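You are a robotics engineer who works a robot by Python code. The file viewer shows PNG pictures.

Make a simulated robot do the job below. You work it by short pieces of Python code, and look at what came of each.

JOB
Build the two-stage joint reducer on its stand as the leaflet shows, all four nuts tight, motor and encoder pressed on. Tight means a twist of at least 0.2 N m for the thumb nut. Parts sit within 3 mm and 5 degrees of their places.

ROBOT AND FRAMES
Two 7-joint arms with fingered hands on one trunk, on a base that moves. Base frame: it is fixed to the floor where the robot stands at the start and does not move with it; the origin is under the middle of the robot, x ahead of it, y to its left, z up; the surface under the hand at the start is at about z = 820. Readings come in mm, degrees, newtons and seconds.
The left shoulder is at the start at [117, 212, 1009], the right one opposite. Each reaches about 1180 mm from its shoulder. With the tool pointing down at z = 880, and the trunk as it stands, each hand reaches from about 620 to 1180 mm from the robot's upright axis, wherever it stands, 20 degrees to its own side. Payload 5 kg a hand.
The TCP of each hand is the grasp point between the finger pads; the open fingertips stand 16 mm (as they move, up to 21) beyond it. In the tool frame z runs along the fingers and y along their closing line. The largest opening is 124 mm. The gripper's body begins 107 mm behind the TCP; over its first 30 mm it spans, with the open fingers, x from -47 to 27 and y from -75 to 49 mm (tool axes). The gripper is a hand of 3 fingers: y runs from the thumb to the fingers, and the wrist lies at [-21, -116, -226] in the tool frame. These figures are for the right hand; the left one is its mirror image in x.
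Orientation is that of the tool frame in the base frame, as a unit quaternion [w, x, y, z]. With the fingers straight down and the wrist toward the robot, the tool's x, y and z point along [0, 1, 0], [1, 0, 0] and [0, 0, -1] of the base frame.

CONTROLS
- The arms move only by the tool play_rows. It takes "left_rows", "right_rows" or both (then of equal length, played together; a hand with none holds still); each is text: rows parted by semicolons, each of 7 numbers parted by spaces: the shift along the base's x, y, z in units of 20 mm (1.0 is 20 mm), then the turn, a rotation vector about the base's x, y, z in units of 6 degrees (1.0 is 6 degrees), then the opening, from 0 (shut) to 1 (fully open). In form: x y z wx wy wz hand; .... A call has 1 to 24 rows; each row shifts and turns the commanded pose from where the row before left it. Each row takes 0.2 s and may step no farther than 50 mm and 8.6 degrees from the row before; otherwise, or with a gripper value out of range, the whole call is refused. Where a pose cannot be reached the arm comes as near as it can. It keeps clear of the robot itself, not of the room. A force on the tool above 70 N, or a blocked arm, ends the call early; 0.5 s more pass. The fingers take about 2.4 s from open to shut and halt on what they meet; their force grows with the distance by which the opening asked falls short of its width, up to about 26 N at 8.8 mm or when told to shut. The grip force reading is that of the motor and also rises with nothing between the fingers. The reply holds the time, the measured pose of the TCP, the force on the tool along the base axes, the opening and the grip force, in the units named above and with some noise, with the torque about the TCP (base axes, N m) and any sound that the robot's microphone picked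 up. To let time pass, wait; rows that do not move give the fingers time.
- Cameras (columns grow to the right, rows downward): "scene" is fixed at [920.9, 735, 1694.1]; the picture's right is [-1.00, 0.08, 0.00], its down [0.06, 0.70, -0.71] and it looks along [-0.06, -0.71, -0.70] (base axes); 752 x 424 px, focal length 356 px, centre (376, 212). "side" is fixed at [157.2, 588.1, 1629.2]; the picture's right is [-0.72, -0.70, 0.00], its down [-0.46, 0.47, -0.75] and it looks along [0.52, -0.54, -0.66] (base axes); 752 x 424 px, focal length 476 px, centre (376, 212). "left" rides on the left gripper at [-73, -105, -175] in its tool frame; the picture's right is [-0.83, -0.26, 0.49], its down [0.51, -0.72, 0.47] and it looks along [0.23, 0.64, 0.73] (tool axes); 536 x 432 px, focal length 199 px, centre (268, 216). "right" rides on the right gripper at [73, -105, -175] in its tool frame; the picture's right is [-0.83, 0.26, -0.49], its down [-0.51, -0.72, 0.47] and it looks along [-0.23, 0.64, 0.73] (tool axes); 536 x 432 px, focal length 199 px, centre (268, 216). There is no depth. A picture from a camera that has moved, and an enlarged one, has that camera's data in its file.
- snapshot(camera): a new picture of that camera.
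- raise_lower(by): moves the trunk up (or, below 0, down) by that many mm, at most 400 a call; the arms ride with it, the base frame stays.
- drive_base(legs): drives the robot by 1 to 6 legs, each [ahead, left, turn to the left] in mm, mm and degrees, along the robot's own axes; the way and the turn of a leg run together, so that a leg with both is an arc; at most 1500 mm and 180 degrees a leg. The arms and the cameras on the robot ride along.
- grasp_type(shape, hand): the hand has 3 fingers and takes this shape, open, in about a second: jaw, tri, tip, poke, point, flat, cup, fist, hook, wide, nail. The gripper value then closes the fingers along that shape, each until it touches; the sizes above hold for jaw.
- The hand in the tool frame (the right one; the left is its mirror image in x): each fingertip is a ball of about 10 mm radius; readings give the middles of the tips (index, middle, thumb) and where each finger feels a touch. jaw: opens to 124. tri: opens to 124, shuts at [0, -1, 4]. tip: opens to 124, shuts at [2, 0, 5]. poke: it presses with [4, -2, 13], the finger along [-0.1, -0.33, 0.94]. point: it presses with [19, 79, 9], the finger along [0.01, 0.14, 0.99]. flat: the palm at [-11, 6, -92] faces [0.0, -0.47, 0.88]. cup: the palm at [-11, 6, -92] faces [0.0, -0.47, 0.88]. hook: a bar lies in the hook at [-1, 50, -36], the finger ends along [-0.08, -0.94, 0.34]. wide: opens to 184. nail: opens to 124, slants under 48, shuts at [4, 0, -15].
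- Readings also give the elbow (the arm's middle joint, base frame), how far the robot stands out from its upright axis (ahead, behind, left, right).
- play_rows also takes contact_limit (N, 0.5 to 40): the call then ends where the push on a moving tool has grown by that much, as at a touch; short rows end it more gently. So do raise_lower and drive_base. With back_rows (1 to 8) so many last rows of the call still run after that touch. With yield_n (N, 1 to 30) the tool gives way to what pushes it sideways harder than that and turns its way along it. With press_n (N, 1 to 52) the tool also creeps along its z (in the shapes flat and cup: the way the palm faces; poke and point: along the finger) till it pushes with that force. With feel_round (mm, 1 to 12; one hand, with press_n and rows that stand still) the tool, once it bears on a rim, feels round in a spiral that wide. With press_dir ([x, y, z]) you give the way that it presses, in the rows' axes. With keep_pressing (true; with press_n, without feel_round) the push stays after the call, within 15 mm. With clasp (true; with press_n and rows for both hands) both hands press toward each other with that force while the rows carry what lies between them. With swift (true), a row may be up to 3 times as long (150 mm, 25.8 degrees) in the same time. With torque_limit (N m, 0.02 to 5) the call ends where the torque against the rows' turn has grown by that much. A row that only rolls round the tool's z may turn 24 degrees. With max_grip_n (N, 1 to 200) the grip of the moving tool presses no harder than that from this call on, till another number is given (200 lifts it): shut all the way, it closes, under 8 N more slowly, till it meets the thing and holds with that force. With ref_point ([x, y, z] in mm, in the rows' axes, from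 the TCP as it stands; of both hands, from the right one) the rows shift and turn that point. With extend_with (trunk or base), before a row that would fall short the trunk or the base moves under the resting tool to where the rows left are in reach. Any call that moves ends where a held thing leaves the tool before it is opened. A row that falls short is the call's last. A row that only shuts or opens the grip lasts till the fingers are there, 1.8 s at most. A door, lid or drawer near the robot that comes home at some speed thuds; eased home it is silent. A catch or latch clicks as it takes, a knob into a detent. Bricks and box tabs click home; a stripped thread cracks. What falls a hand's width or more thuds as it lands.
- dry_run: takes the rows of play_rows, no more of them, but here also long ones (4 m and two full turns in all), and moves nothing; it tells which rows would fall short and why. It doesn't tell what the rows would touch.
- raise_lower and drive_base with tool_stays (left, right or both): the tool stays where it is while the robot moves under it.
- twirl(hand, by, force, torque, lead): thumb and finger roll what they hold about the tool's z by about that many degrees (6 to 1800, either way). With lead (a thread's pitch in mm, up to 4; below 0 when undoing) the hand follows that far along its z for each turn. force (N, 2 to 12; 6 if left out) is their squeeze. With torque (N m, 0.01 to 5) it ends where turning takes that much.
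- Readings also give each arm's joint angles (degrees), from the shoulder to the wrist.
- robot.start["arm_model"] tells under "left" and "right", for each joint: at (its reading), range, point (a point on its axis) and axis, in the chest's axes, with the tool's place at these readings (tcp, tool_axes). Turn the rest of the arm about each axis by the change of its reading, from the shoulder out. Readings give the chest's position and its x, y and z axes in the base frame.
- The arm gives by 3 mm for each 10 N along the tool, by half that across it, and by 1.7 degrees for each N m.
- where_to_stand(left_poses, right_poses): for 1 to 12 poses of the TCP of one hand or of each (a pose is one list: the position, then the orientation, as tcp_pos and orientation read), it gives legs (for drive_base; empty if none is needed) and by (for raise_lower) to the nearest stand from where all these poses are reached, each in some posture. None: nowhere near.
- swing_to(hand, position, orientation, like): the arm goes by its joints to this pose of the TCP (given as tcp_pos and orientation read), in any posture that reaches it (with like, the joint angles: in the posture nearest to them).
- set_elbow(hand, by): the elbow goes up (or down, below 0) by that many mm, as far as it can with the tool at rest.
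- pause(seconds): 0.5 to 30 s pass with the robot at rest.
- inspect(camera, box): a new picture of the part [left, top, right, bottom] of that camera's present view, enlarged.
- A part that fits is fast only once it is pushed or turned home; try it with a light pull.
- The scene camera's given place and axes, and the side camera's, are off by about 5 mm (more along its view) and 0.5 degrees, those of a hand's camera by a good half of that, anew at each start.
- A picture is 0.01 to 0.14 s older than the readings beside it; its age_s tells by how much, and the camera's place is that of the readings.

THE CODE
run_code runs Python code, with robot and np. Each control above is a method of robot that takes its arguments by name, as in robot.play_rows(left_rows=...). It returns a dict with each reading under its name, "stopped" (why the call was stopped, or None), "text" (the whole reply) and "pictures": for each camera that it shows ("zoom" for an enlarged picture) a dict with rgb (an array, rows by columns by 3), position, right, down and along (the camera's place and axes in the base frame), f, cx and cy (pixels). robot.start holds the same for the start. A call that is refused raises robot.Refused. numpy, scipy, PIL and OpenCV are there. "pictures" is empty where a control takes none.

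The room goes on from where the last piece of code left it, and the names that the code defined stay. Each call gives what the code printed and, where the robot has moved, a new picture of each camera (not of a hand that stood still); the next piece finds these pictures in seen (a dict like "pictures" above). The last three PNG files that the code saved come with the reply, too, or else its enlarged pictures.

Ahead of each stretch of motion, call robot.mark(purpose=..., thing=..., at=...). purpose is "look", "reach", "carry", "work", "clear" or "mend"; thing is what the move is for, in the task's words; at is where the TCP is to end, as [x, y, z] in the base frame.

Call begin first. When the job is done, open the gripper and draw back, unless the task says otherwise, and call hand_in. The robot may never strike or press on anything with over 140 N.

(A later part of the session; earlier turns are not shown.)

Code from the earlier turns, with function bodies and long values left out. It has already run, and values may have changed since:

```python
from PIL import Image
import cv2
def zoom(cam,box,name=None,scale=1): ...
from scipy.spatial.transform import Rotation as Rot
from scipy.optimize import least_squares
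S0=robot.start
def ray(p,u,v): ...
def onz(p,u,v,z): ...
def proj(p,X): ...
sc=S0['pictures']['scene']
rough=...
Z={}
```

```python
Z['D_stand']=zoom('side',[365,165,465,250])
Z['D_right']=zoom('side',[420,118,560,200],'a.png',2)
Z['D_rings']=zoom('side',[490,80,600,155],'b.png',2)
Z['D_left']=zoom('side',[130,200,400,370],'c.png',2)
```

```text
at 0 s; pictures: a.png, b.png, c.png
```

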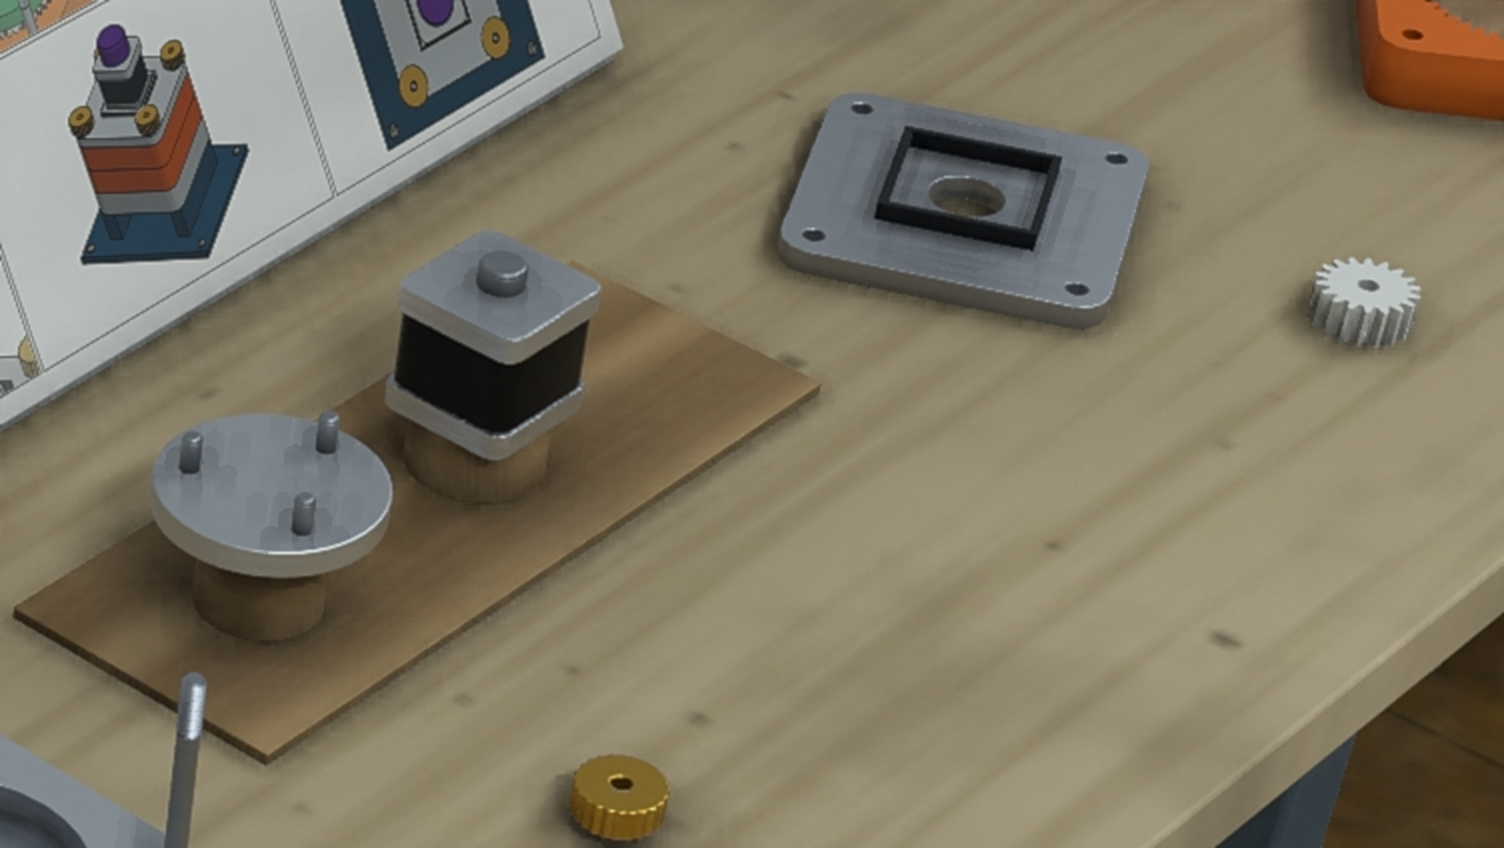

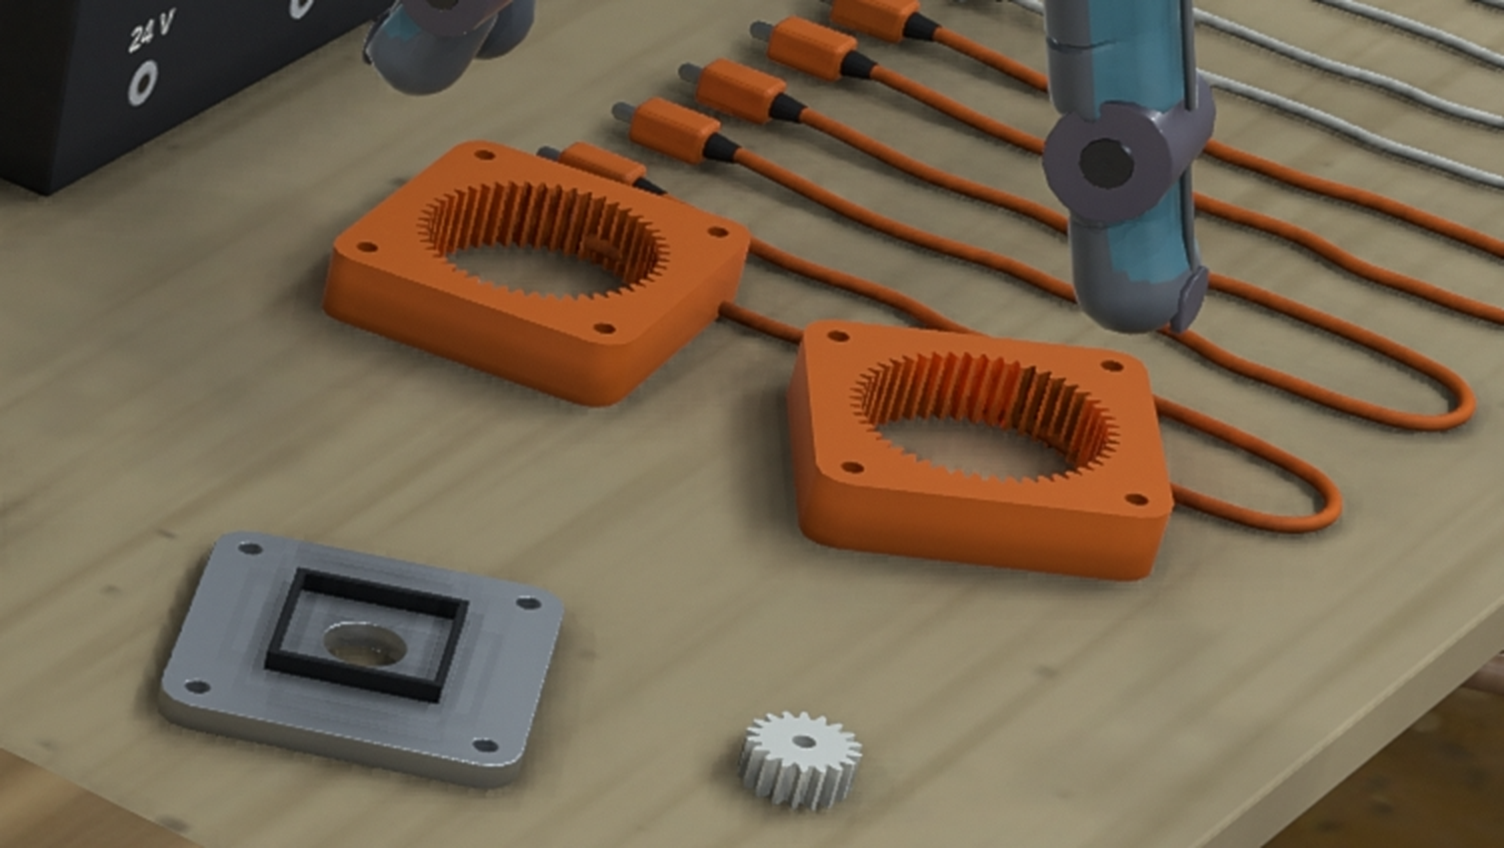

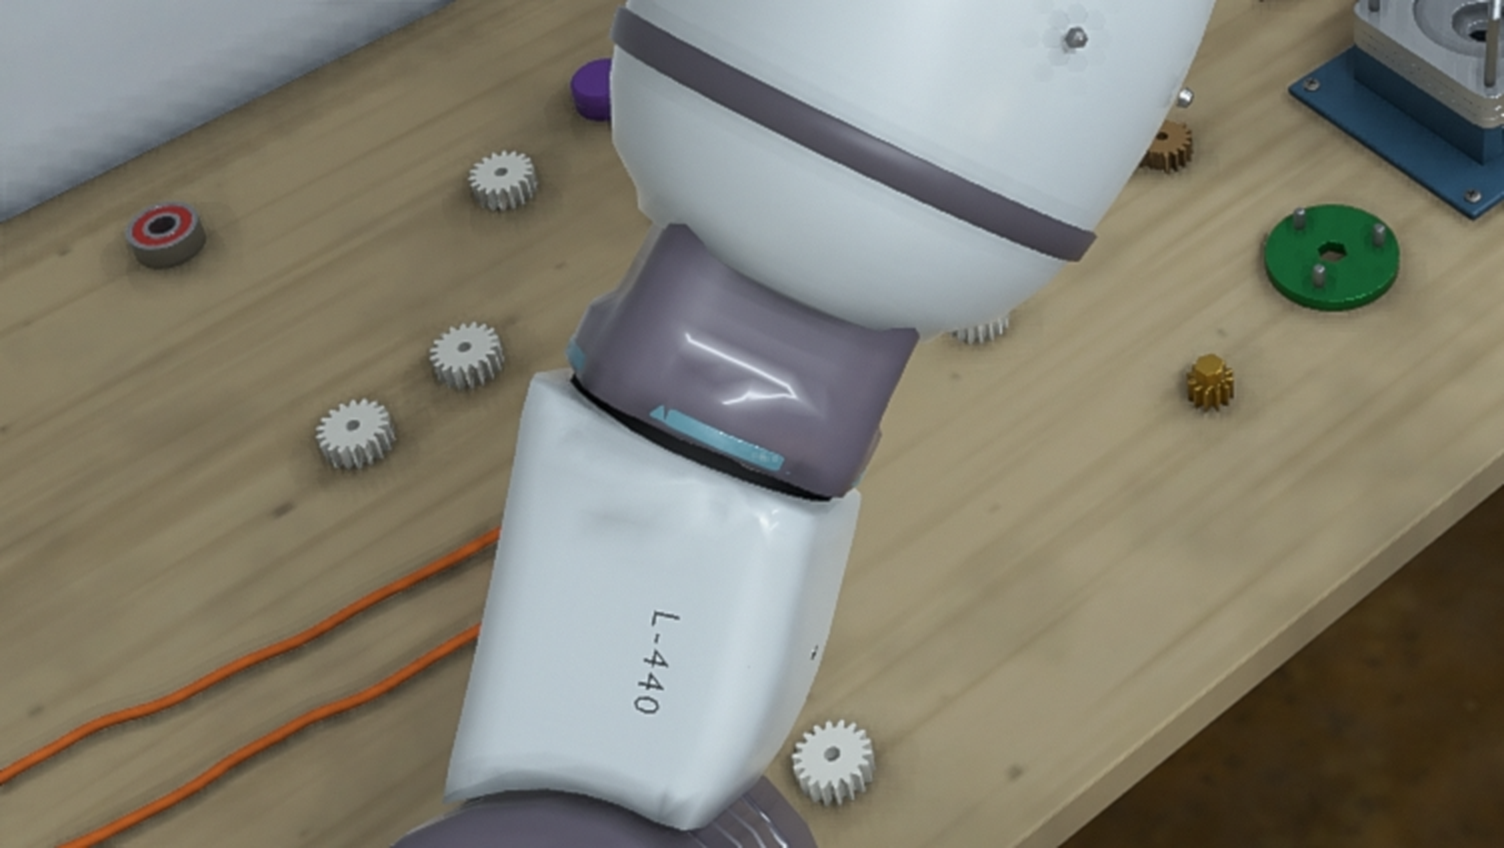

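```python
Z['R_left']=zoom('right',[0,25,150,200],'a.png',2)
Z['R_right']=zoom('right',[280,255,400,360],'b.png',2)
Z['L_mid']=zoom('left',[295,160,445,325],'c.png',2)
```

```text
at 0 s; pictures: a.png, b.png, c.png
```

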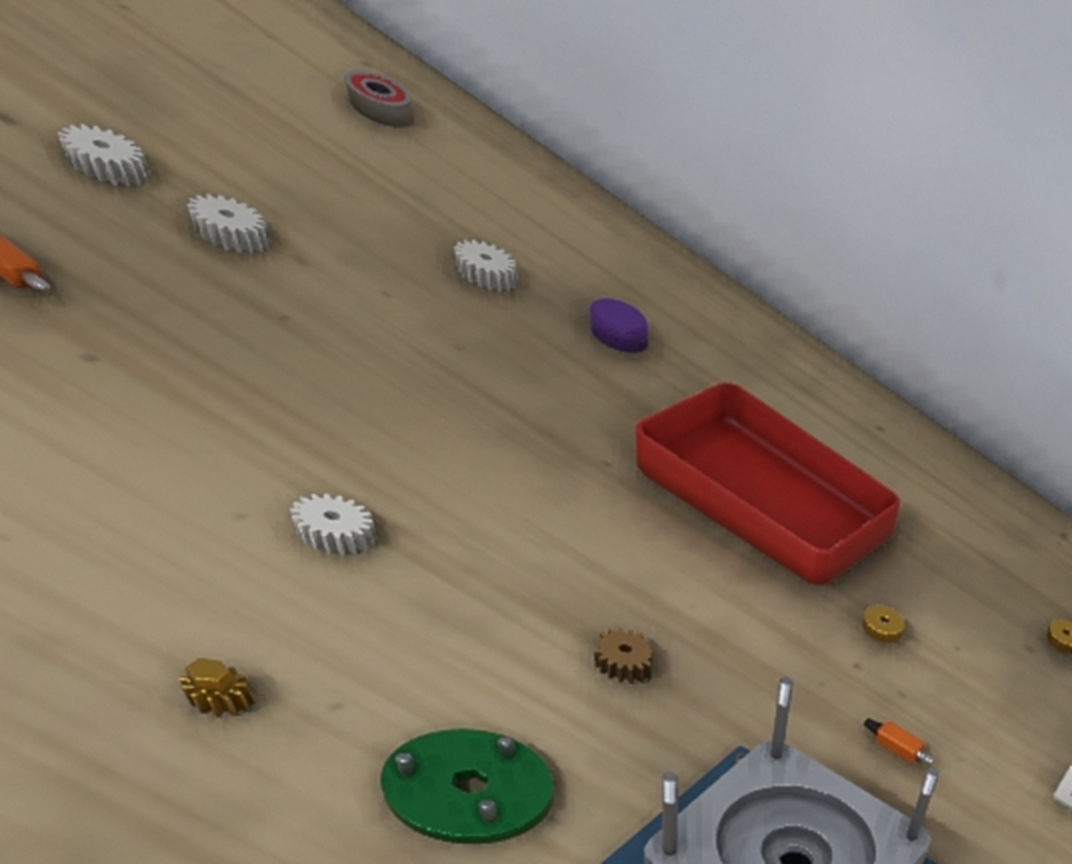

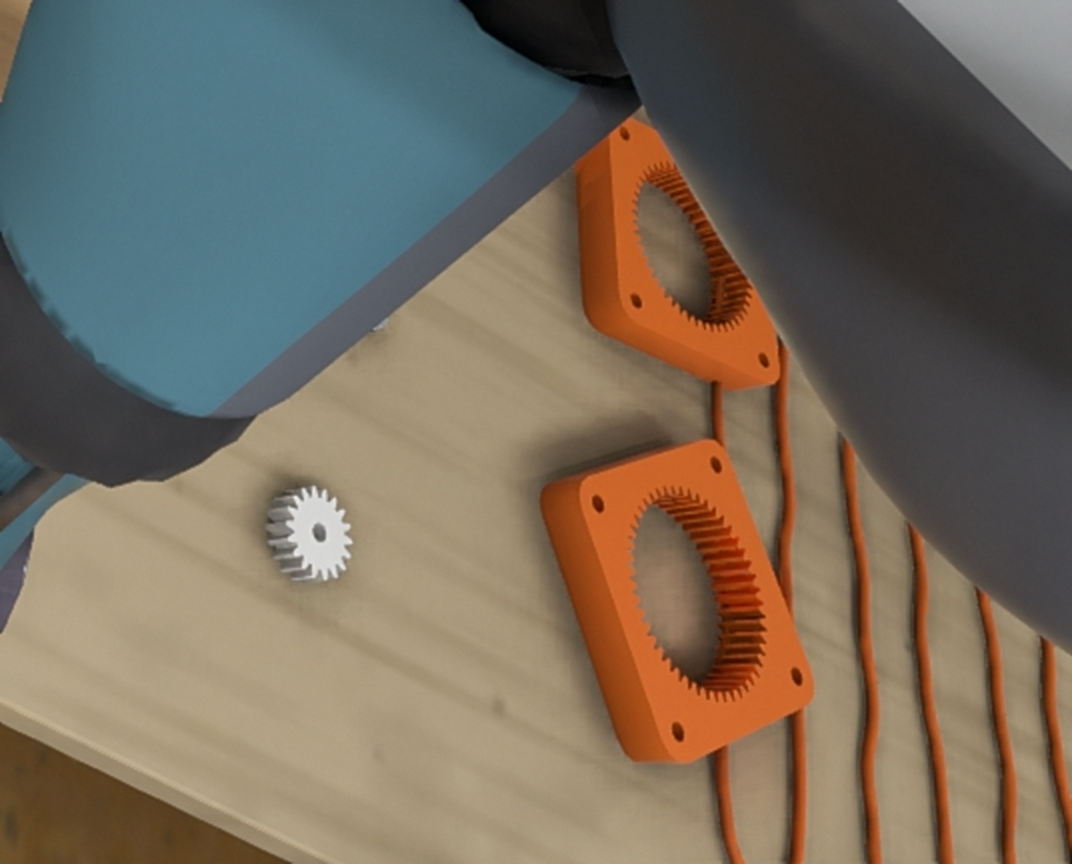

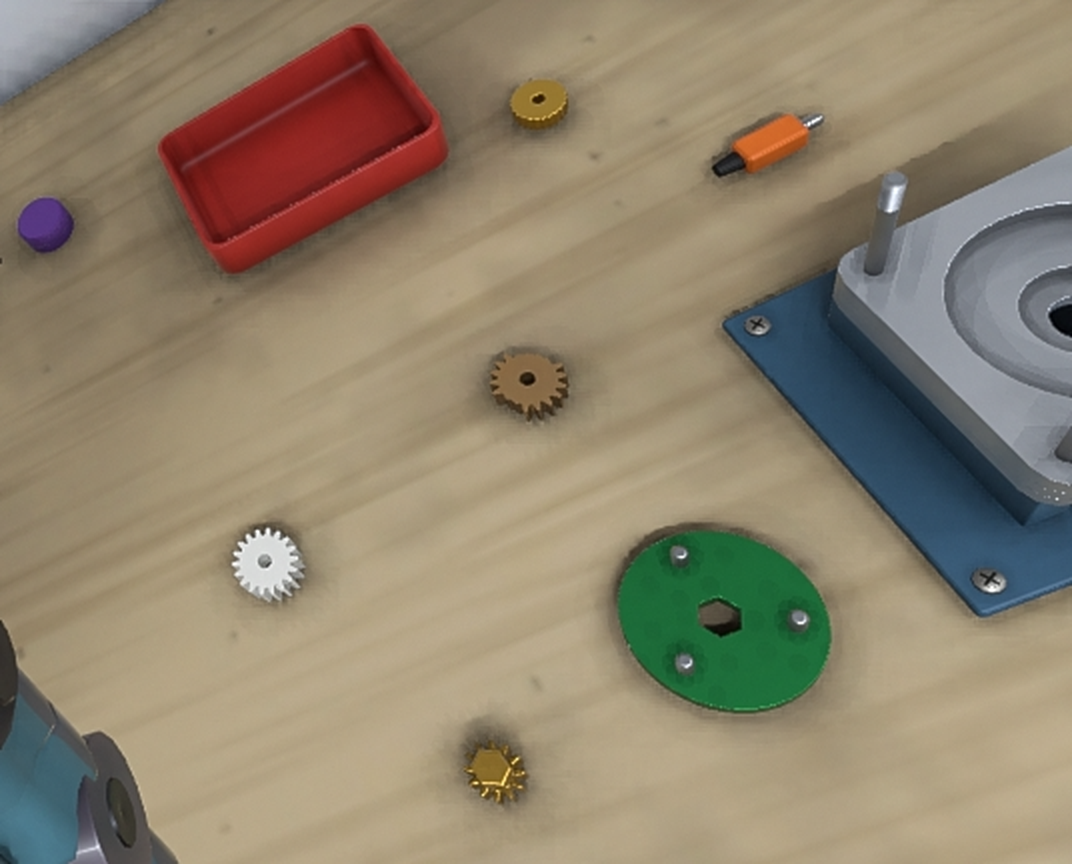

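```python
Z['R_hold']=zoom('right',[195,195,290,275],'a.png',2)
Z['L_near']=zoom('left',[195,295,305,400],'b.png',2)
Z['S_rings']=zoom('scene',[345,85,435,142],'c.png',2)
Z['S_left']=zoom('scene',[275,270,475,385])
Z['S_mid']=zoom('scene',[300,180,470,290])
Z['S_right']=zoom('scene',[330,85,460,190])
```

```text
at 0 s; pictures: a.png, b.png, c.png
```

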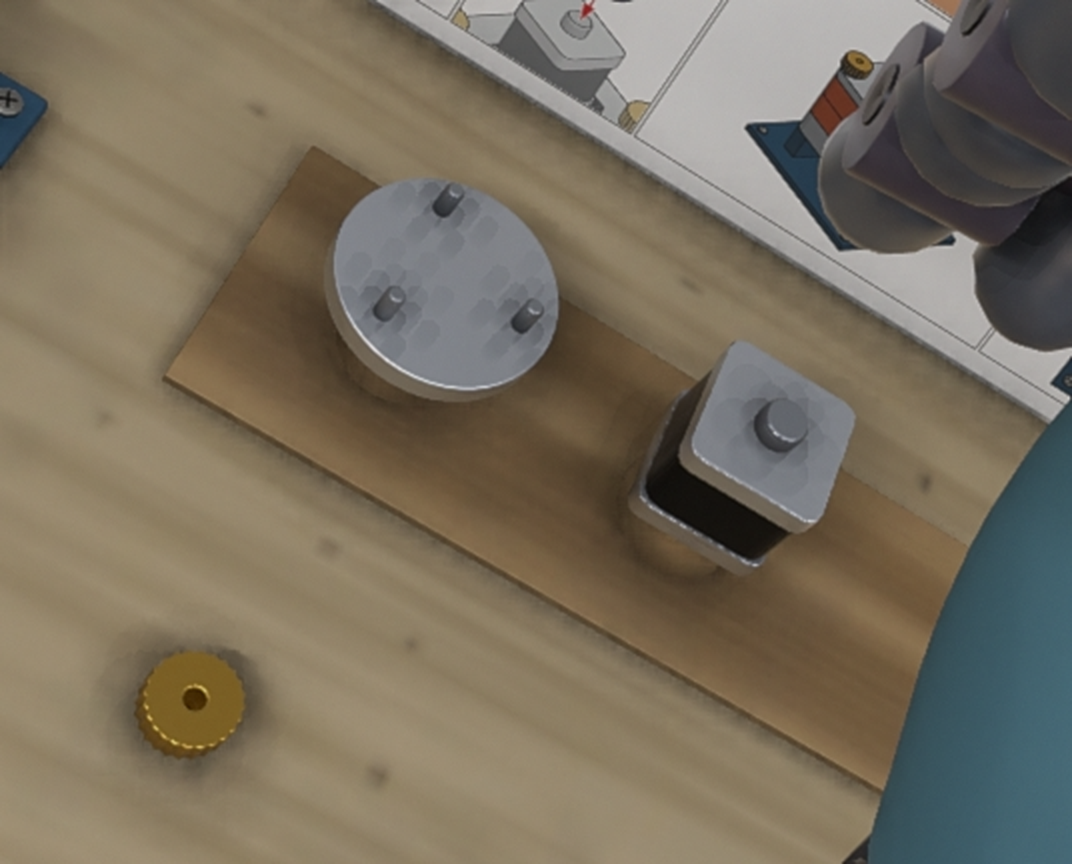

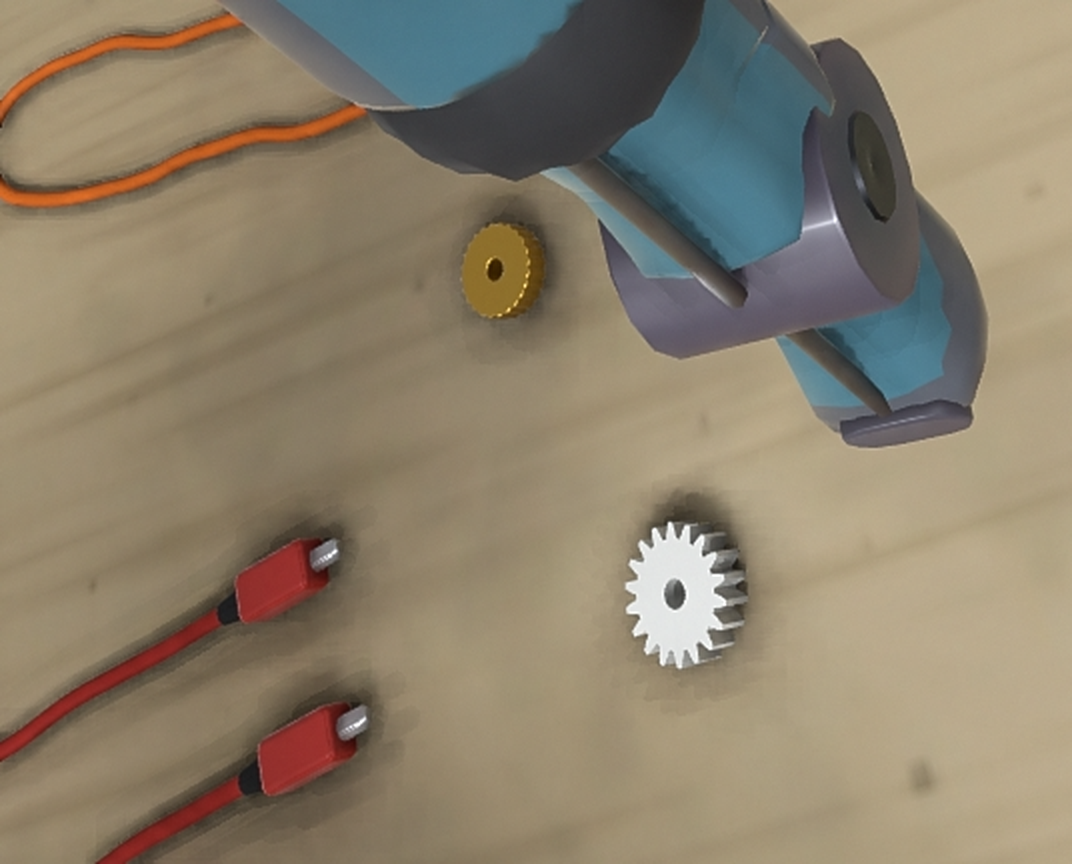

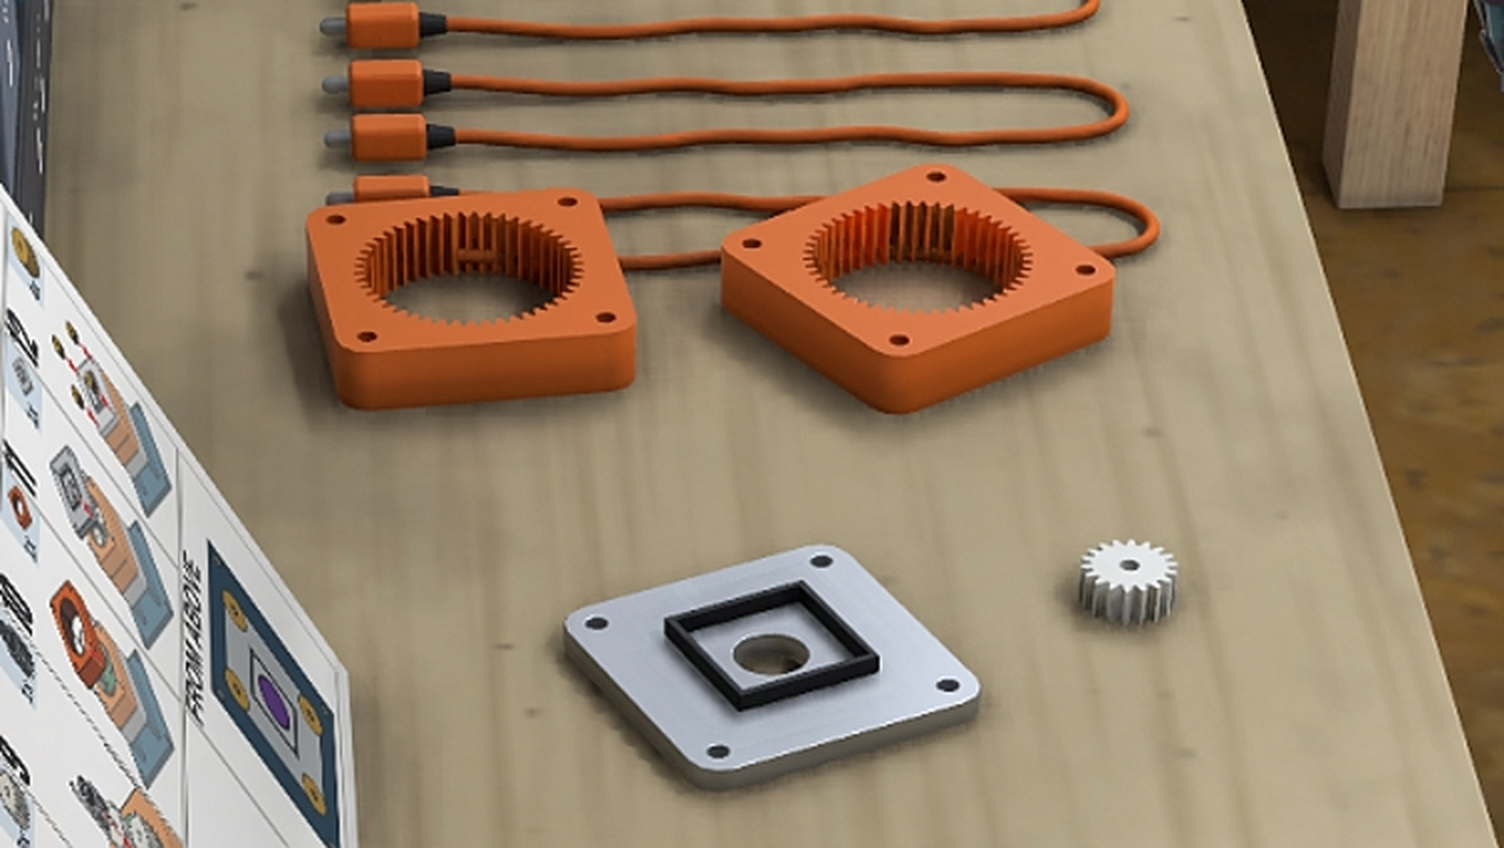

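```python
OBS=[] # (camname, picdict, pointname, u, v, sigma_px)
CAMOF={'L':'left','R':'right','S':'scene','D':'side'}
def addobs(key,scale=2,sig=1.5,**pts):
    for n,(U,V) in pts.items(): OBS.append((CAMOF[key[0]],Z[key],n,U/scale,V/scale,sig/scale*1.0,key))
addobs('L_stand',scFL=(280,461),scNL=(563,772),stFL=(448,281),stFR=(793,116),stNL=(727,522),gF=(185,740),gR=(330,820),nut2=(12,185),hFL=(858,45))
addobs('R_stand',scNL=(171,506),scNR=(630,759),scFR=(841,493),stNL=(315,295),stFL=(529,117),stFR=(798,285),stNR=(623,474),brown=(233,58),pin=(323,787),nut2=(1046,28),hNL=(973,727))
addobs('S_stand',scFR=(483,349),scFL=(526,699),scNL=(964,685),stFR=(574,119),stFL=(604,325),stNR=(878,108),pin=(1111,432),nut4=(872,41),gR=(972,823),hFL=(307,190),hNL=(621,181))
addobs('D_stand',scFL=(374,516),scNL=(696,739),scNR=(1046,488),stFL=(506,180),stFR=(724,48),stNR=(962,186),stNL=(743,329),pin=(1072,652),nut4=(1375,287),brown=(76,621),gF=(350,771),gR=(510,803),hFL=(788,121),hNL=(1032,260))
addobs('D_right',lidXp=(862,107),lidYm=(1116,158),lidXm=(1077,289),lidYp=(814,234),pF=(1368,285),nut4=(621,783),stNR=(194,680),c1=(192,437),c2=(329,416),c3=(305,498),motor=(503,266))
addobs('D_rings',lidXp=(250,548),lidYm=(528,603),lidXm=(485,745),lidYp=(197,686),pF=(803,742),r1pm=(484,155),r1mm=(718,232),r1mp=(604,328),r1pp=(367,247),r2Xp=(838,336),r2Ym=(1112,366),r2Xm=(1136,499),r2Yp=(852,467))
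addobs('S_rings',r1pm=(336,219),r1mm=(567,202),r1mp=(606,317),r1pp=(367,336),r2Xp=(751,243),r2Ym=(936,177),r2Xm=(1086,270),r2Yp=(899,340),pF=(1129,565),lidXp=(596,623),lidYm=(821,561),lidXm=(947,685),lidYp=(718,751))
addobs('R_right',pF=(320,532),r1pp=(625,133),r1mp=(636,301),r1mm=(763,360),r2Yp=(598,503),r2Xp=(716,465),r2Ym=(797,677),r2Xm=(678,732))
addobs('D_left',bearing=(163,224),pA=(501,172),pB=(464,347),pC=(353,425),pD=(832,754),sun=(1211,363),gF=(1300,213),gR=(1380,229),gL=(1319,269))
addobs('R_left',bearing=(378,88),pA=(486,257),pB=(227,213),pC=(101,145),pE=(332,516),sun=(207,670),brown=(625,649),nut3=(885,619),nut2=(1067,632),gF=(506,742),gR=(487,807),gL=(403,760),enc=(617,317))
addobs('L_mid',nut3=(538,99),brown=(528,379),pE=(264,561),sun=(488,767),gF=(679,553),gR=(800,619),gL=(684,662),enc=(43,220),scFL=(757,325),scNL=(989,579))
addobs('L_near',nut1=(494,269),pD=(675,594))
addobs('R_hold',c1=(456,190),c2=(535,307),c3=(396,294),motor=(786,420),nut4=(195,697),hNL=(164,377),hFL=(314,146))
addobs('S_left',bearing=(135,696),pA=(392,314),pB=(643,487),pC=(669,654),pD=(1466,461),pE=(983,33),nut1=(1233,580),enc=(343,144))
addobs('S_mid',nut2=(319,190),nut3=(517,327),brown=(823,456),pE=(916,728),sun=(1183,603),gF=(1037,424),gR=(1111,387),gL=(1125,458),pin=(1192,159))
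addobs('S_right',motor=(719,485),c1=(693,647),c2=(729,602),c3=(777,645))
CAMS=['scene','side','left','right']
CORR={c:np.zeros(7) for c in CAMS}  # in camera frame: dt(3) mm, rotvec(3) rad, df
def camRt(p):
    R=np.stack([p['right'],p['down'],p['along']],1).astype(float)
    U,_,Vt=np.linalg.svd(R); return U@Vt,np.array(p['position'],float)
def fix(p,cam,corr=None):
    c=CORR[cam] if corr is None else corr
    R,t=camRt(p); t2=t+R@c[:3]; R2=R@Rot.from_rotvec(c[3:6]).as_matrix()
    q=dict(p); q.update(position=t2,right=R2[:,0],down=R2[:,1],along=R2[:,2],f=p['f']*(1+c[6]),cam=cam); return q
def tri(lst):
    A=np.zeros((3,3));b=np.zeros(3)
    for p,u,v in lst:
        o,d=ray(p,u,v); M=np.eye(3)-np.outer(d,d); A+=M;b+=M@o
    X=np.linalg.solve(A,b)
    res=[np.linalg.norm((np.eye(3)-np.outer(ray(p,u,v)[1],ray(p,u,v)[1]))@(X-p['position'])) for p,u,v in lst]
    return X,np.array(res)
def BA(extra=None,verbose=True):
    names=sorted({o[2] for o in OBS}); idx={n:i for i,n in enumerate(names)}
    X0=np.array([tri([(fix(o[1],o[0]),o[3],o[4]) for o in OBS if o[2]==n])[0] for n in names])
    x0=np.concatenate([np.concatenate([CORR[c] for c in CAMS]),X0.ravel()])
    Rs=np.array([camRt(o[1])[0] for o in OBS]); ts=np.array([camRt(o[1])[1] for o in OBS])
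    ci=np.array([CAMS.index(o[0]) for o in OBS]); pi=np.array([idx[o[2]] for o in OBS])
    fs=np.array([o[1]['f'] for o in OBS]); cc=np.array([[o[1]['cx'],o[1]['cy']] for o in OBS]); uv=np.array([[o[3],o[4]] for o in OBS]); sg=np.array([o[5] for o in OBS])
    pri=np.array([[4,4,7,.007,.007,.007,1e-4]]*2+[[2,2,3,.004,.004,.004,1e-4]]*2)
    def res(x,raw=False):
        C=x[:28].reshape(4,7); X=x[28:].reshape(-1,3)
        Y=np.einsum('nji,nj->ni',Rs,X[pi]-ts)-C[ci,:3]
        Rc=Rot.from_rotvec(C[:,3:6]).as_matrix()
        Y=np.einsum('nji,nj->ni',Rc[ci],Y)
        e=cc+(fs*(1+C[ci,6]))[:,None]*Y[:,:2]/Y[:,2:]-uv
        if raw: return e,Y[:,2]/fs
        r=[(e/sg[:,None]).ravel(),(C/pri).ravel()]
        if extra: r.append(extra({n:X[i] for n,i in idx.items()}))
        return np.concatenate(r)
    s=least_squares(res,x0,loss='soft_l1',f_scale=2.0,x_scale='jac')
    for i,c in enumerate(CAMS): CORR[c]=s.x[7*i:7*i+7]
    e,mm=res(s.x,True)
    P={n:s.x[28+3*i:31+3*i] for n,i in idx.items()}
    if verbose:
        print('rms px',np.sqrt((e**2).mean()),'rms mm',np.sqrt(((e*mm[:,None])**2).mean()))
        for c in CAMS: print(c,CORR[c][:3],np.degrees(CORR[c][3:6]),CORR[c][6])
        for o,ee,m in zip(OBS,e,mm):
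            if np.linalg.norm(ee)/o[5]>3.5: print('outlier',o[6],o[2],ee,ee*m)
    return P
def extra(P):
    r=[]
    for grp in (['pA','pB','pC','pD','pE','pF'],['nut1','nut2','nut3','nut4'],['stFL','stFR','stNL','stNR'],['scFL','scFR','scNL','scNR']):
        z=np.array([P[n][2] for n in grp]); r+=list((z-z.mean())/0.1)
    return np.array(r)
P=BA(extra)
for n in P: print(n,P[n])
```

```text
rms px 7.261490692280328 rms mm 6.161914520382174
scene [ 1.19  7.22 -2.59] [-0.39 -0.05 -0.03] -1.4844297164357785e-06
side [ 0.22 -0.91  5.2 ] [-0.05  0.24 -0.08] 6.218550890090991e-07
left [1.62 0.2  1.11] [-0.01 -0.06  0.15] -7.5673874846294095e-06
right [ 0.85 -1.3  -4.05] [ 0.22 -0.14  0.31] -2.922847884304424e-06
outlier L_stand nut2 [  41.7  -119.43] [  35.39 -101.36]
bearing [1095.1   386.34  830.49]
brown [803.85  14.82 828.65]
c1 [ 792.04 -312.33  870.6 ]
c2 [ 771.46 -345.22  870.82]
c3 [ 753.07 -310.81  870.8 ]
enc [1033.92  183.74  830.84]
gF [714.64   9.89 834.65]
gL [681.69  30.9  834.55]
gR [680.01  -8.19 834.79]
hFL [ 818.56 -275.2   819.43]
hNL [ 728.92 -271.82  819.67]
lidXm [ 691.31 -609.91  824.11]
lidXp [ 792.69 -651.98  824.53]
lidYm [ 720.71 -681.44  824.42]
lidYp [ 763.07 -579.81  824.62]
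motor [ 768.87 -417.24  886.42]
nut1 [732.1  376.74 829.54]
nut2 [1013.06 -157.75  829.52]
nut3 [927.13 -67.02 829.54]
nut4 [ 649.96 -316.5   829.54]
pA [1014.75  255.1   828.39]
pB [927.41 327.98 828.39]
pC [921.69 385.81 828.38]
pD [642.55 341.02 828.37]
pE [784.64 151.2  828.39]
pF [ 628.09 -665.06  828.38]
pin [ 617.42 -141.61  835.26]
r1mm [ 781.63 -889.5   837.34]
r1mp [ 775.57 -811.82  837.64]
r1pm [ 858.93 -882.82  837.93]
r1pp [ 853.06 -805.78  837.73]
r2Xm [ 616.74 -830.1   837.6 ]
r2Xp [ 723.69 -856.78  837.35]
r2Ym [ 657.08 -897.16  837.22]
r2Yp [ 683.33 -789.73  837.66]
scFL [781.69 -68.04 824.31]
scFR [ 777.29 -199.23  824.32]
scNL [670.25 -64.11 824.3 ]
scNR [ 665.84 -195.54  824.32]
stFL [763.78 -94.27 926.89]
stFR [ 760.85 -171.88  926.91]
stNL [685.98 -91.57 926.88]
stNR [ 683.46 -169.09  926.91]
sun [674.9  107.73 837.47]
at 0 s; pictures: none, as the robot has not moved
```

```python
OBS=[(o[0],o[1],'nut3')+o[3:] if (o[6]=='L_stand' and o[2]=='nut2') else o for o in OBS]
P=BA(extra)
for n in ['stFL','stFR','stNL','stNR','bearing','pA','pD','pF','nut1','hFL','hNL']: print(n,P[n])
C0=np.mean([P[n] for n in ['stFL','stFR','stNL','stNR']],0); print(C0)
def zat(cam,X,half_mm=30,base=None):
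    # zoom around a world point; returns corrected picture
    if base is None:
        base=S0['pictures'][cam] if cam in('scene','side') else robot.snapshot(camera=cam)['pictures'][cam]
    q=fix(base,cam); uv=proj(q,X)[0]; d=(np.array(X)-q['position'])@q['along']
    H,W=base['rgb'].shape[:2]
    h=max(half_mm*q['f']/d,H/12.); w=h*W/H
    u=np.clip(uv[0],w,W-w); v=np.clip(uv[1],h,H-h)
    p=zoom(cam,[u-w,v-h,u+w,v+h]); q=fix(p,cam); q['raw']=p
    return q
def circ(c,r,z=None,n=72,a0=0):
    a=np.linspace(0,2*np.pi,n+1)+a0; z=c[2] if z is None else z
    return np.stack([c[0]+r*np.cos(a),c[1]+r*np.sin(a),np.full(n+1,z)],1)
def view(q,X=None,half_mm=30,lines=(),pts=(),out=700,gamma=1.0,grid=False):
    # crop around X, upsample and draw; returns image and the crop's camera
    H,W=q['rgb'].shape[:2]
    if X is None: uv=np.array([W/2,H/2]); h=H/2
    else:
        uv=proj(q,X)[0]; h=half_mm*q['f']/((np.array(X)-q['position'])@q['along'])
    s=out/(2*h); x0,y0=uv[0]-h,uv[1]-h
    M=np.array([[s,0,-x0*s+0.5*s-0.5],[0,s,-y0*s+0.5*s-0.5]])
    im=cv2.warpAffine(q['rgb'],M,(out,out),flags=cv2.INTER_CUBIC)
    if gamma!=1: im=(255*(im/255.)**gamma).astype(np.uint8)
    k=dict(q); k.update(f=q['f']*s,cx=(q['cx']-x0)*s,cy=(q['cy']-y0)*s,rgb=im.copy())
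    cols=[(255,0,0),(0,255,0),(0,128,255),(255,0,255),(255,255,0),(0,255,255)]
    for i,L in enumerate(lines):
        w=proj(k,L)-0.5
        cv2.polylines(im,[np.round(w*16).astype(np.int32)],False,cols[i%6],1,cv2.LINE_AA,4)
    for i,x in enumerate(pts):
        w=proj(k,x)[0]-0.5
        cv2.drawMarker(im,(int(round(w[0])),int(round(w[1]))),cols[i%6],cv2.MARKER_CROSS,12,1)
    return im,k
def save(ims,name='a.png',cols=None):
    ims=[i[0] if isinstance(i,tuple) else i for i in ims]
    cols=cols or len(ims)
    while len(ims)%cols: ims.append(np.zeros_like(ims[0]))
    Image.fromarray(np.vstack([np.hstack(ims[i:i+cols]) for i in range(0,len(ims),cols)])).save(name)
# stud feet
def T(*lst): 
    return tri([(fix(Z[k],CAMOF[k[0]]),u/2,v/2) for k,u,v in lst])
print('foot NL',T(('L_stand',658,617),('R_stand',315,429),('S_stand',901,488),('D_stand',731,515)))
print('foot FL',T(('L_stand',423,393),('R_stand',512,254),('S_stand',592,497),('D_stand',500,365)))
# housing circles: far/near rim points
def fitcirc(views,z0,r0,c0):
    def f(x):
        r=[]
        for q,pts in views:
            for u,v in pts:
                X=onz(q,u,v,x[2]); r.append(np.hypot(*(X[:2]-x[:2]))-x[3])
        return r
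    s=least_squares(f,[c0[0],c0[1],z0,r0]); return s.x,np.abs(s.fun).max()
def VV(k,*pts): return (fix(Z[k],CAMOF[k[0]]),[(u/2,v/2) for u,v in pts])
print('recess',fitcirc([VV('L_stand',(509,415),(680,310),(901,447),(590,521)),VV('R_stand',(400,405),(540,310),(694,432),(560,528)),VV('D_stand',(577,370),(722,280),(866,375),(700,462))],870,32,C0))
print('seat',fitcirc([VV('L_stand',(599,436),(680,389),(774,450),(695,496)),VV('R_stand',(483,428),(545,383),(614,439),(552,482)),VV('D_stand',(654,393),(715,353),(785,396),(712,434))],865,15,C0))
print('hole',fitcirc([VV('L_stand',(635,449),(675,424),(720,455),(683,479)),VV('R_stand',(515,443),(547,420),(580,448),(549,468))],858,8,C0))
print('holder corner low',T(('D_right',267,764),('R_hold',165,381),('S_stand',621,188)))
ims=[]
for n in ['bearing','pD','sun','nut4','pin','enc']:
    q=zat('scene' if n in('enc',) else 'side',P[n]); X=P[n]
    R={'bearing':15,'pD':15,'sun':10.5,'nut4':12,'pin':10.5,'enc':15}[n]
    ims.append(view(q,X-[0,0,6],26,[circ(X,R),circ(X,R,817)],out=500))
save(ims,'a.png',3)
```

```text
rms px 0.2660204684820921 rms mm 0.1982627685129251
scene [ 1.71  7.68 -2.67] [-0.38 -0.04 -0.03] -1.054134950760943e-06
side [-0.25 -0.7   4.77] [-0.06  0.28 -0.09] 2.5424858458382137e-07
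left [ 1.82 -0.13  1.19] [-0.13 -0.06  0.19] -1.4374790237011913e-06
right [ 0.7  -1.25 -4.51] [ 0.18 -0.14  0.3 ] -1.006189347054449e-06
stFL [763.29 -94.08 926.68]
stFR [ 760.37 -171.66  926.7 ]
stNL [685.56 -91.4  926.68]
stNR [ 682.94 -168.95  926.71]
bearing [1094.66  386.47  830.04]
pA [1014.25  255.24  828.1 ]
pD [641.92 341.34 828.1 ]
pF [ 627.42 -665.32  828.1 ]
nut1 [731.48 377.04 829.45]
hFL [ 818.07 -275.05  819.05]
hNL [ 728.33 -271.77  819.42]
[ 723.04 -131.52  926.69]
foot NL (array([685.64, -91.4 , 868.63]), array([0.21, 0.24, 0.35, 0.25]))
foot FL (array([763.2 , -94.24, 868.55]), array([0.26, 0.26, 0.13, 0.13]))
recess (array([ 723.21, -131.77,  868.23,   35.73]), np.float64(0.49542648029294156))
seat (array([ 723.07, -131.64,  860.49,   16.15]), np.float64(0.4878377608619324))
hole (array([ 723.26, -131.7 ,  854.45,    8.11]), np.float64(0.19558334481107842))
holder corner low (array([ 728.45, -272.32,  816.6 ]), array([0.1 , 0.42, 0.51]))
at 0 s; pictures: a.png
```

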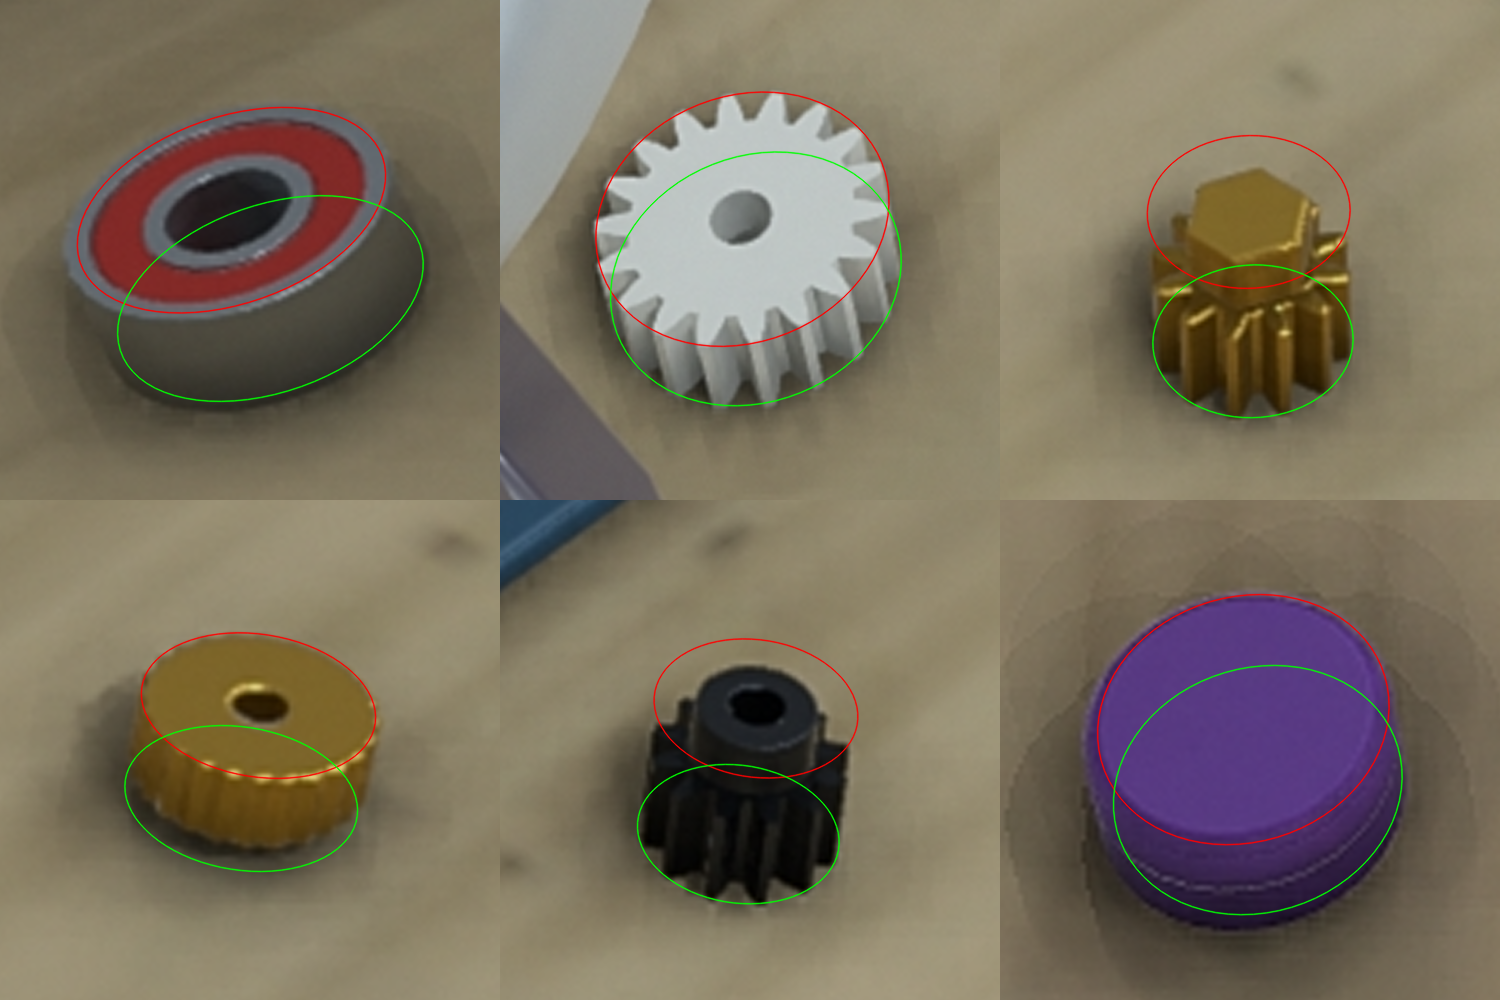

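```python
LAST=dict(S0)
def Rq(q): return Rot.from_quat([q[1],q[2],q[3],q[0]])
def quat(R): x=R.as_quat(); return [float(x[3]),float(x[0]),float(x[1]),float(x[2])]
def Ryaw(psi):
    a=np.radians(psi); return Rot.from_matrix(np.array([[-np.sin(a),np.cos(a),0],[np.cos(a),np.sin(a),0],[0,0,-1]]).T)
def yawof(R): y=R.as_matrix()[:,1]; return np.degrees(np.arctan2(y[1],y[0]))
def pose(h,r=None):
    r=r or LAST; return np.array(r[h+'_tcp_pos'],float),Rq(r[h+'_orientation'])
def fmt(rows): return '; '.join(' '.join('%.4f'%v for v in r) for r in rows)
def mkrows(p0,R0,poses):
    rows=[]
    for p,R,g in poses:
        rows.append(list((np.array(p)-p0)/20)+list(np.degrees((R*R0.inv()).as_rotvec())/6)+[g]); p0,R0=np.array(p,float),R
    return rows
def dry(h,wps):
    p0,R0=pose(h)
    r=robot.dry_run(**{h+'_rows':fmt(mkrows(p0,R0,[(p,Ryaw(y),1) for p,y in wps]))})
    return r['text']
for y in (0,20,-20): print('bearing',y,dry('left',[([1095,386,900],y),([1095,386,832],y)]))
for y in (-2,-30,-60,-92): print('standL',y,dry('left',[([723,-131,1000],y),([723,-131,875],y)]))
for y in (-2,30,60,88,-30): print('standR',y,dry('right',[([723,-131,1000],y),([723,-131,875],y)]))
for y in (4.5,-85.5): print('ring1',y,dry('right',[([817,-847,950],y),([817,-847,835],y)]))
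for y in (31,-59): print('ring2',y,dry('right',[([670,-843,950],y),([670,-843,835],y)]))
for y in (22,-68): print('lid',y,dry('right',[([742,-631,950],y),([742,-631,832],y)]))
```

```text
bearing 0 every row is in reach
left fingertips at the last pose, as now bent (base frame): [[1166.0, 378.0, 828.0], [1166.0, 403.0, 827.0], [1023.0, 387.0, 830.0]]
bearing 20 every row is in reach
left fingertips at the last pose, as now bent (base frame): [[1165.0, 402.0, 828.0], [1156.0, 426.0, 827.0], [1027.0, 362.0, 830.0]]
bearing -20 every row is in reach
left fingertips at the last pose, as now bent (base frame): [[1158.0, 354.0, 828.0], [1167.0, 377.0, 827.0], [1027.0, 411.0, 830.0]]
standL -2 every row is in reach
left fingertips at the last pose, as now bent (base frame): [[793.0, -142.0, 871.0], [794.0, -117.0, 870.0], [651.0, -128.0, 873.0]]
standL -30 every row is in reach
left fingertips at the last pose, as now bent (base frame): [[780.0, -174.0, 871.0], [792.0, -152.0, 870.0], [660.0, -94.0, 873.0]]
standL -60 every row is in reach
left fingertips at the last pose, as now bent (base frame): [[751.0, -196.0, 871.0], [772.0, -184.0, 870.0], [687.0, -68.0, 873.0]]
standL -92 every row is in reach
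left fingertips at the last pose, as now bent (base frame): [[711.0, -201.0, 871.0], [736.0, -202.0, 870.0], [725.0, -58.0, 873.0]]
standR -2 every row is in reach
right fingertips at the last pose, as now bent (base frame): [[794.0, -125.0, 871.0], [795.0, -150.0, 870.0], [651.0, -129.0, 874.0]]
standR 30 every row is in reach
right fingertips at the last pose, as now bent (base frame): [[780.0, -88.0, 871.0], [794.0, -109.0, 870.0], [661.0, -167.0, 874.0]]
standR 60 every row is in reach
right fingertips at the last pose, as now bent (base frame): [[751.0, -65.0, 871.0], [773.0, -77.0, 870.0], [687.0, -194.0, 874.0]]
standR 88 every row is in reach
right fingertips at the last pose, as now bent (base frame): [[717.0, -60.0, 871.0], [742.0, -60.0, 870.0], [721.0, -203.0, 874.0]]
standR -30 every row is in reach
right fingertips at the last pose, as now bent (base frame): [[789.0, -159.0, 871.0], [777.0, -181.0, 870.0], [661.0, -95.0, 874.0]]
ring1 4.5 every row is in reach
right fingertips at the last pose, as now bent (base frame): [[887.0, -833.0, 831.0], [890.0, -858.0, 830.0], [745.0, -853.0, 834.0]]
ring1 -85.5 every row is in reach
right fingertips at the last pose, as now bent (base frame): [[832.0, -918.0, 831.0], [807.0, -920.0, 830.0], [812.0, -776.0, 834.0]]
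ring2 31 every row is in reach
right fingertips at the last pose, as now bent (base frame): [[726.0, -799.0, 831.0], [740.0, -820.0, 830.0], [608.0, -880.0, 834.0]]
ring2 -59 every row is in reach
right fingertips at the last pose, as now bent (base frame): [[714.0, -900.0, 831.0], [693.0, -913.0, 830.0], [633.0, -782.0, 834.0]]
lid 22 every row is in reach
right fingertips at the last pose, as now bent (base frame): [[805.0, -597.0, 828.0], [815.0, -619.0, 827.0], [675.0, -658.0, 831.0]]
lid -68 every row is in reach
right fingertips at the last pose, as now bent (base frame): [[777.0, -694.0, 828.0], [754.0, -704.0, 827.0], [715.0, -565.0, 831.0]]
at 0 s; pictures: scene, side
```

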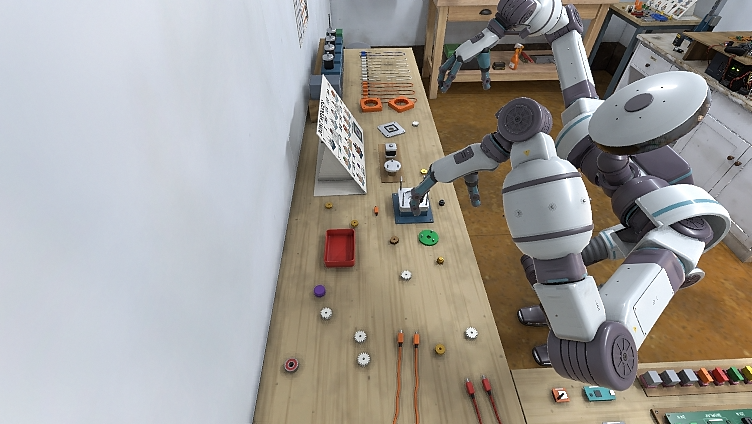

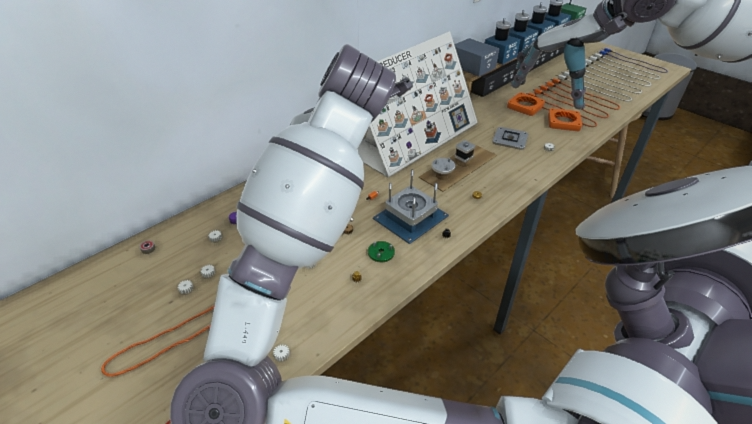

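```python
sc=fix(S0['pictures']['scene'],'scene'); sd=fix(S0['pictures']['side'],'side'); lc=fix(S0['pictures']['left'],'left'); rc=fix(S0['pictures']['right'],'right')
TZ=816.6
q=fix(Z['S_left'],'scene'); print('wall',onz(q,48/2,0,TZ),onz(q,0,258/2,TZ))
q=fix(Z['D_left'],'side'); print('wall',onz(q,0,222/2,TZ),onz(q,455/2,0,TZ))
q=fix(Z['S_mid'],'scene'); print('leaflet foot',onz(q,607/2,108/2,TZ),onz(q,202/2,122/2,TZ),'edge',onz(q,1275/2,20/2,TZ),onz(q,1503/2,775/2,TZ))
print('leaflet top left',tri([(fix(Z['S_right'],'scene'),116/2,393/2),(rc,264,100)]))
print('leaflet top right',tri([(sc,323.5,75),(sd,448.5,31.5)]))
print('leaflet bottom right',onz(fix(Z['D_right'],'side'),622/2,48/2,TZ+2))
Cc=np.mean([P[n] for n in ('c1','c2','c3')],0); Cg=np.mean([P[n] for n in ('gF','gR','gL')],0)
print(Cc,Cg,[np.linalg.norm((P[n]-Cc)[:2]) for n in ('c1','c2','c3')],[np.degrees(np.arctan2(*(P[n]-Cc)[1::-1])) for n in ('c1','c2','c3')],[np.degrees(np.arctan2(*(P[n]-Cg)[1::-1])) for n in ('gF','gR','gL')])
def sq(c,w,yaw,z):
    a=np.radians(yaw+45+90*np.arange(5)); return np.stack([c[0]+w/2**.5*np.cos(a),c[1]+w/2**.5*np.sin(a),np.full(5,z)],1)
ims=[]
for cam in('side','scene'):
    q=zat(cam,Cc-[0,0,20],50); ims.append(view(q,Cc-[0,0,20],45,[circ(Cc,32,858.5),circ(Cc,32,851),circ(Cc,18,819.5)],out=500))
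    q=zat(cam,Cg,50); ims.append(view(q,Cg-[0,0,8],40,[circ(Cg,32,822.6),circ(Cg,32,816.6)],out=500))
    M=P['motor']; q=zat(cam,M-[0,0,30],50); ims.append(view(q,M-[0,0,30],50,[circ(M,6.5),sq(M,40,-2,880),sq(M,42,-2,840)],out=500))
save(ims,'a.png',3)
```

```text
wall [1156.62   97.26  816.6 ] [1161.58  213.91  816.6 ]
wall [1167.98  436.5   816.6 ] [1159.88  196.03  816.6 ]
leaflet foot [ 878.72 -217.38  816.6 ] [1069.24 -222.93  816.6 ] edge [ 549.02 -254.92  816.6 ] [564.64 182.22 816.6 ]
leaflet top left (array([1028.5 , -219.33, 1078.17]), array([0.5, 0.5]))
leaflet top right (array([1015.37, -625.7 , 1083.35]), array([0.4, 0.4]))
leaflet bottom right [ 871.22 -638.52  818.6 ]
[ 771.63 -322.76  870.49] [691.56  11.06 834.46] [np.float64(22.439680511563914), np.float64(22.45829216051515), np.float64(22.569492112026566)] [np.float64(27.769402567272476), np.float64(-91.87515259651578), np.float64(147.9062802748693)] [np.float64(-2.473575761270742), np.float64(-122.41581744427712), np.float64(117.50820951010571)]
at 0 s; pictures: a.png
```

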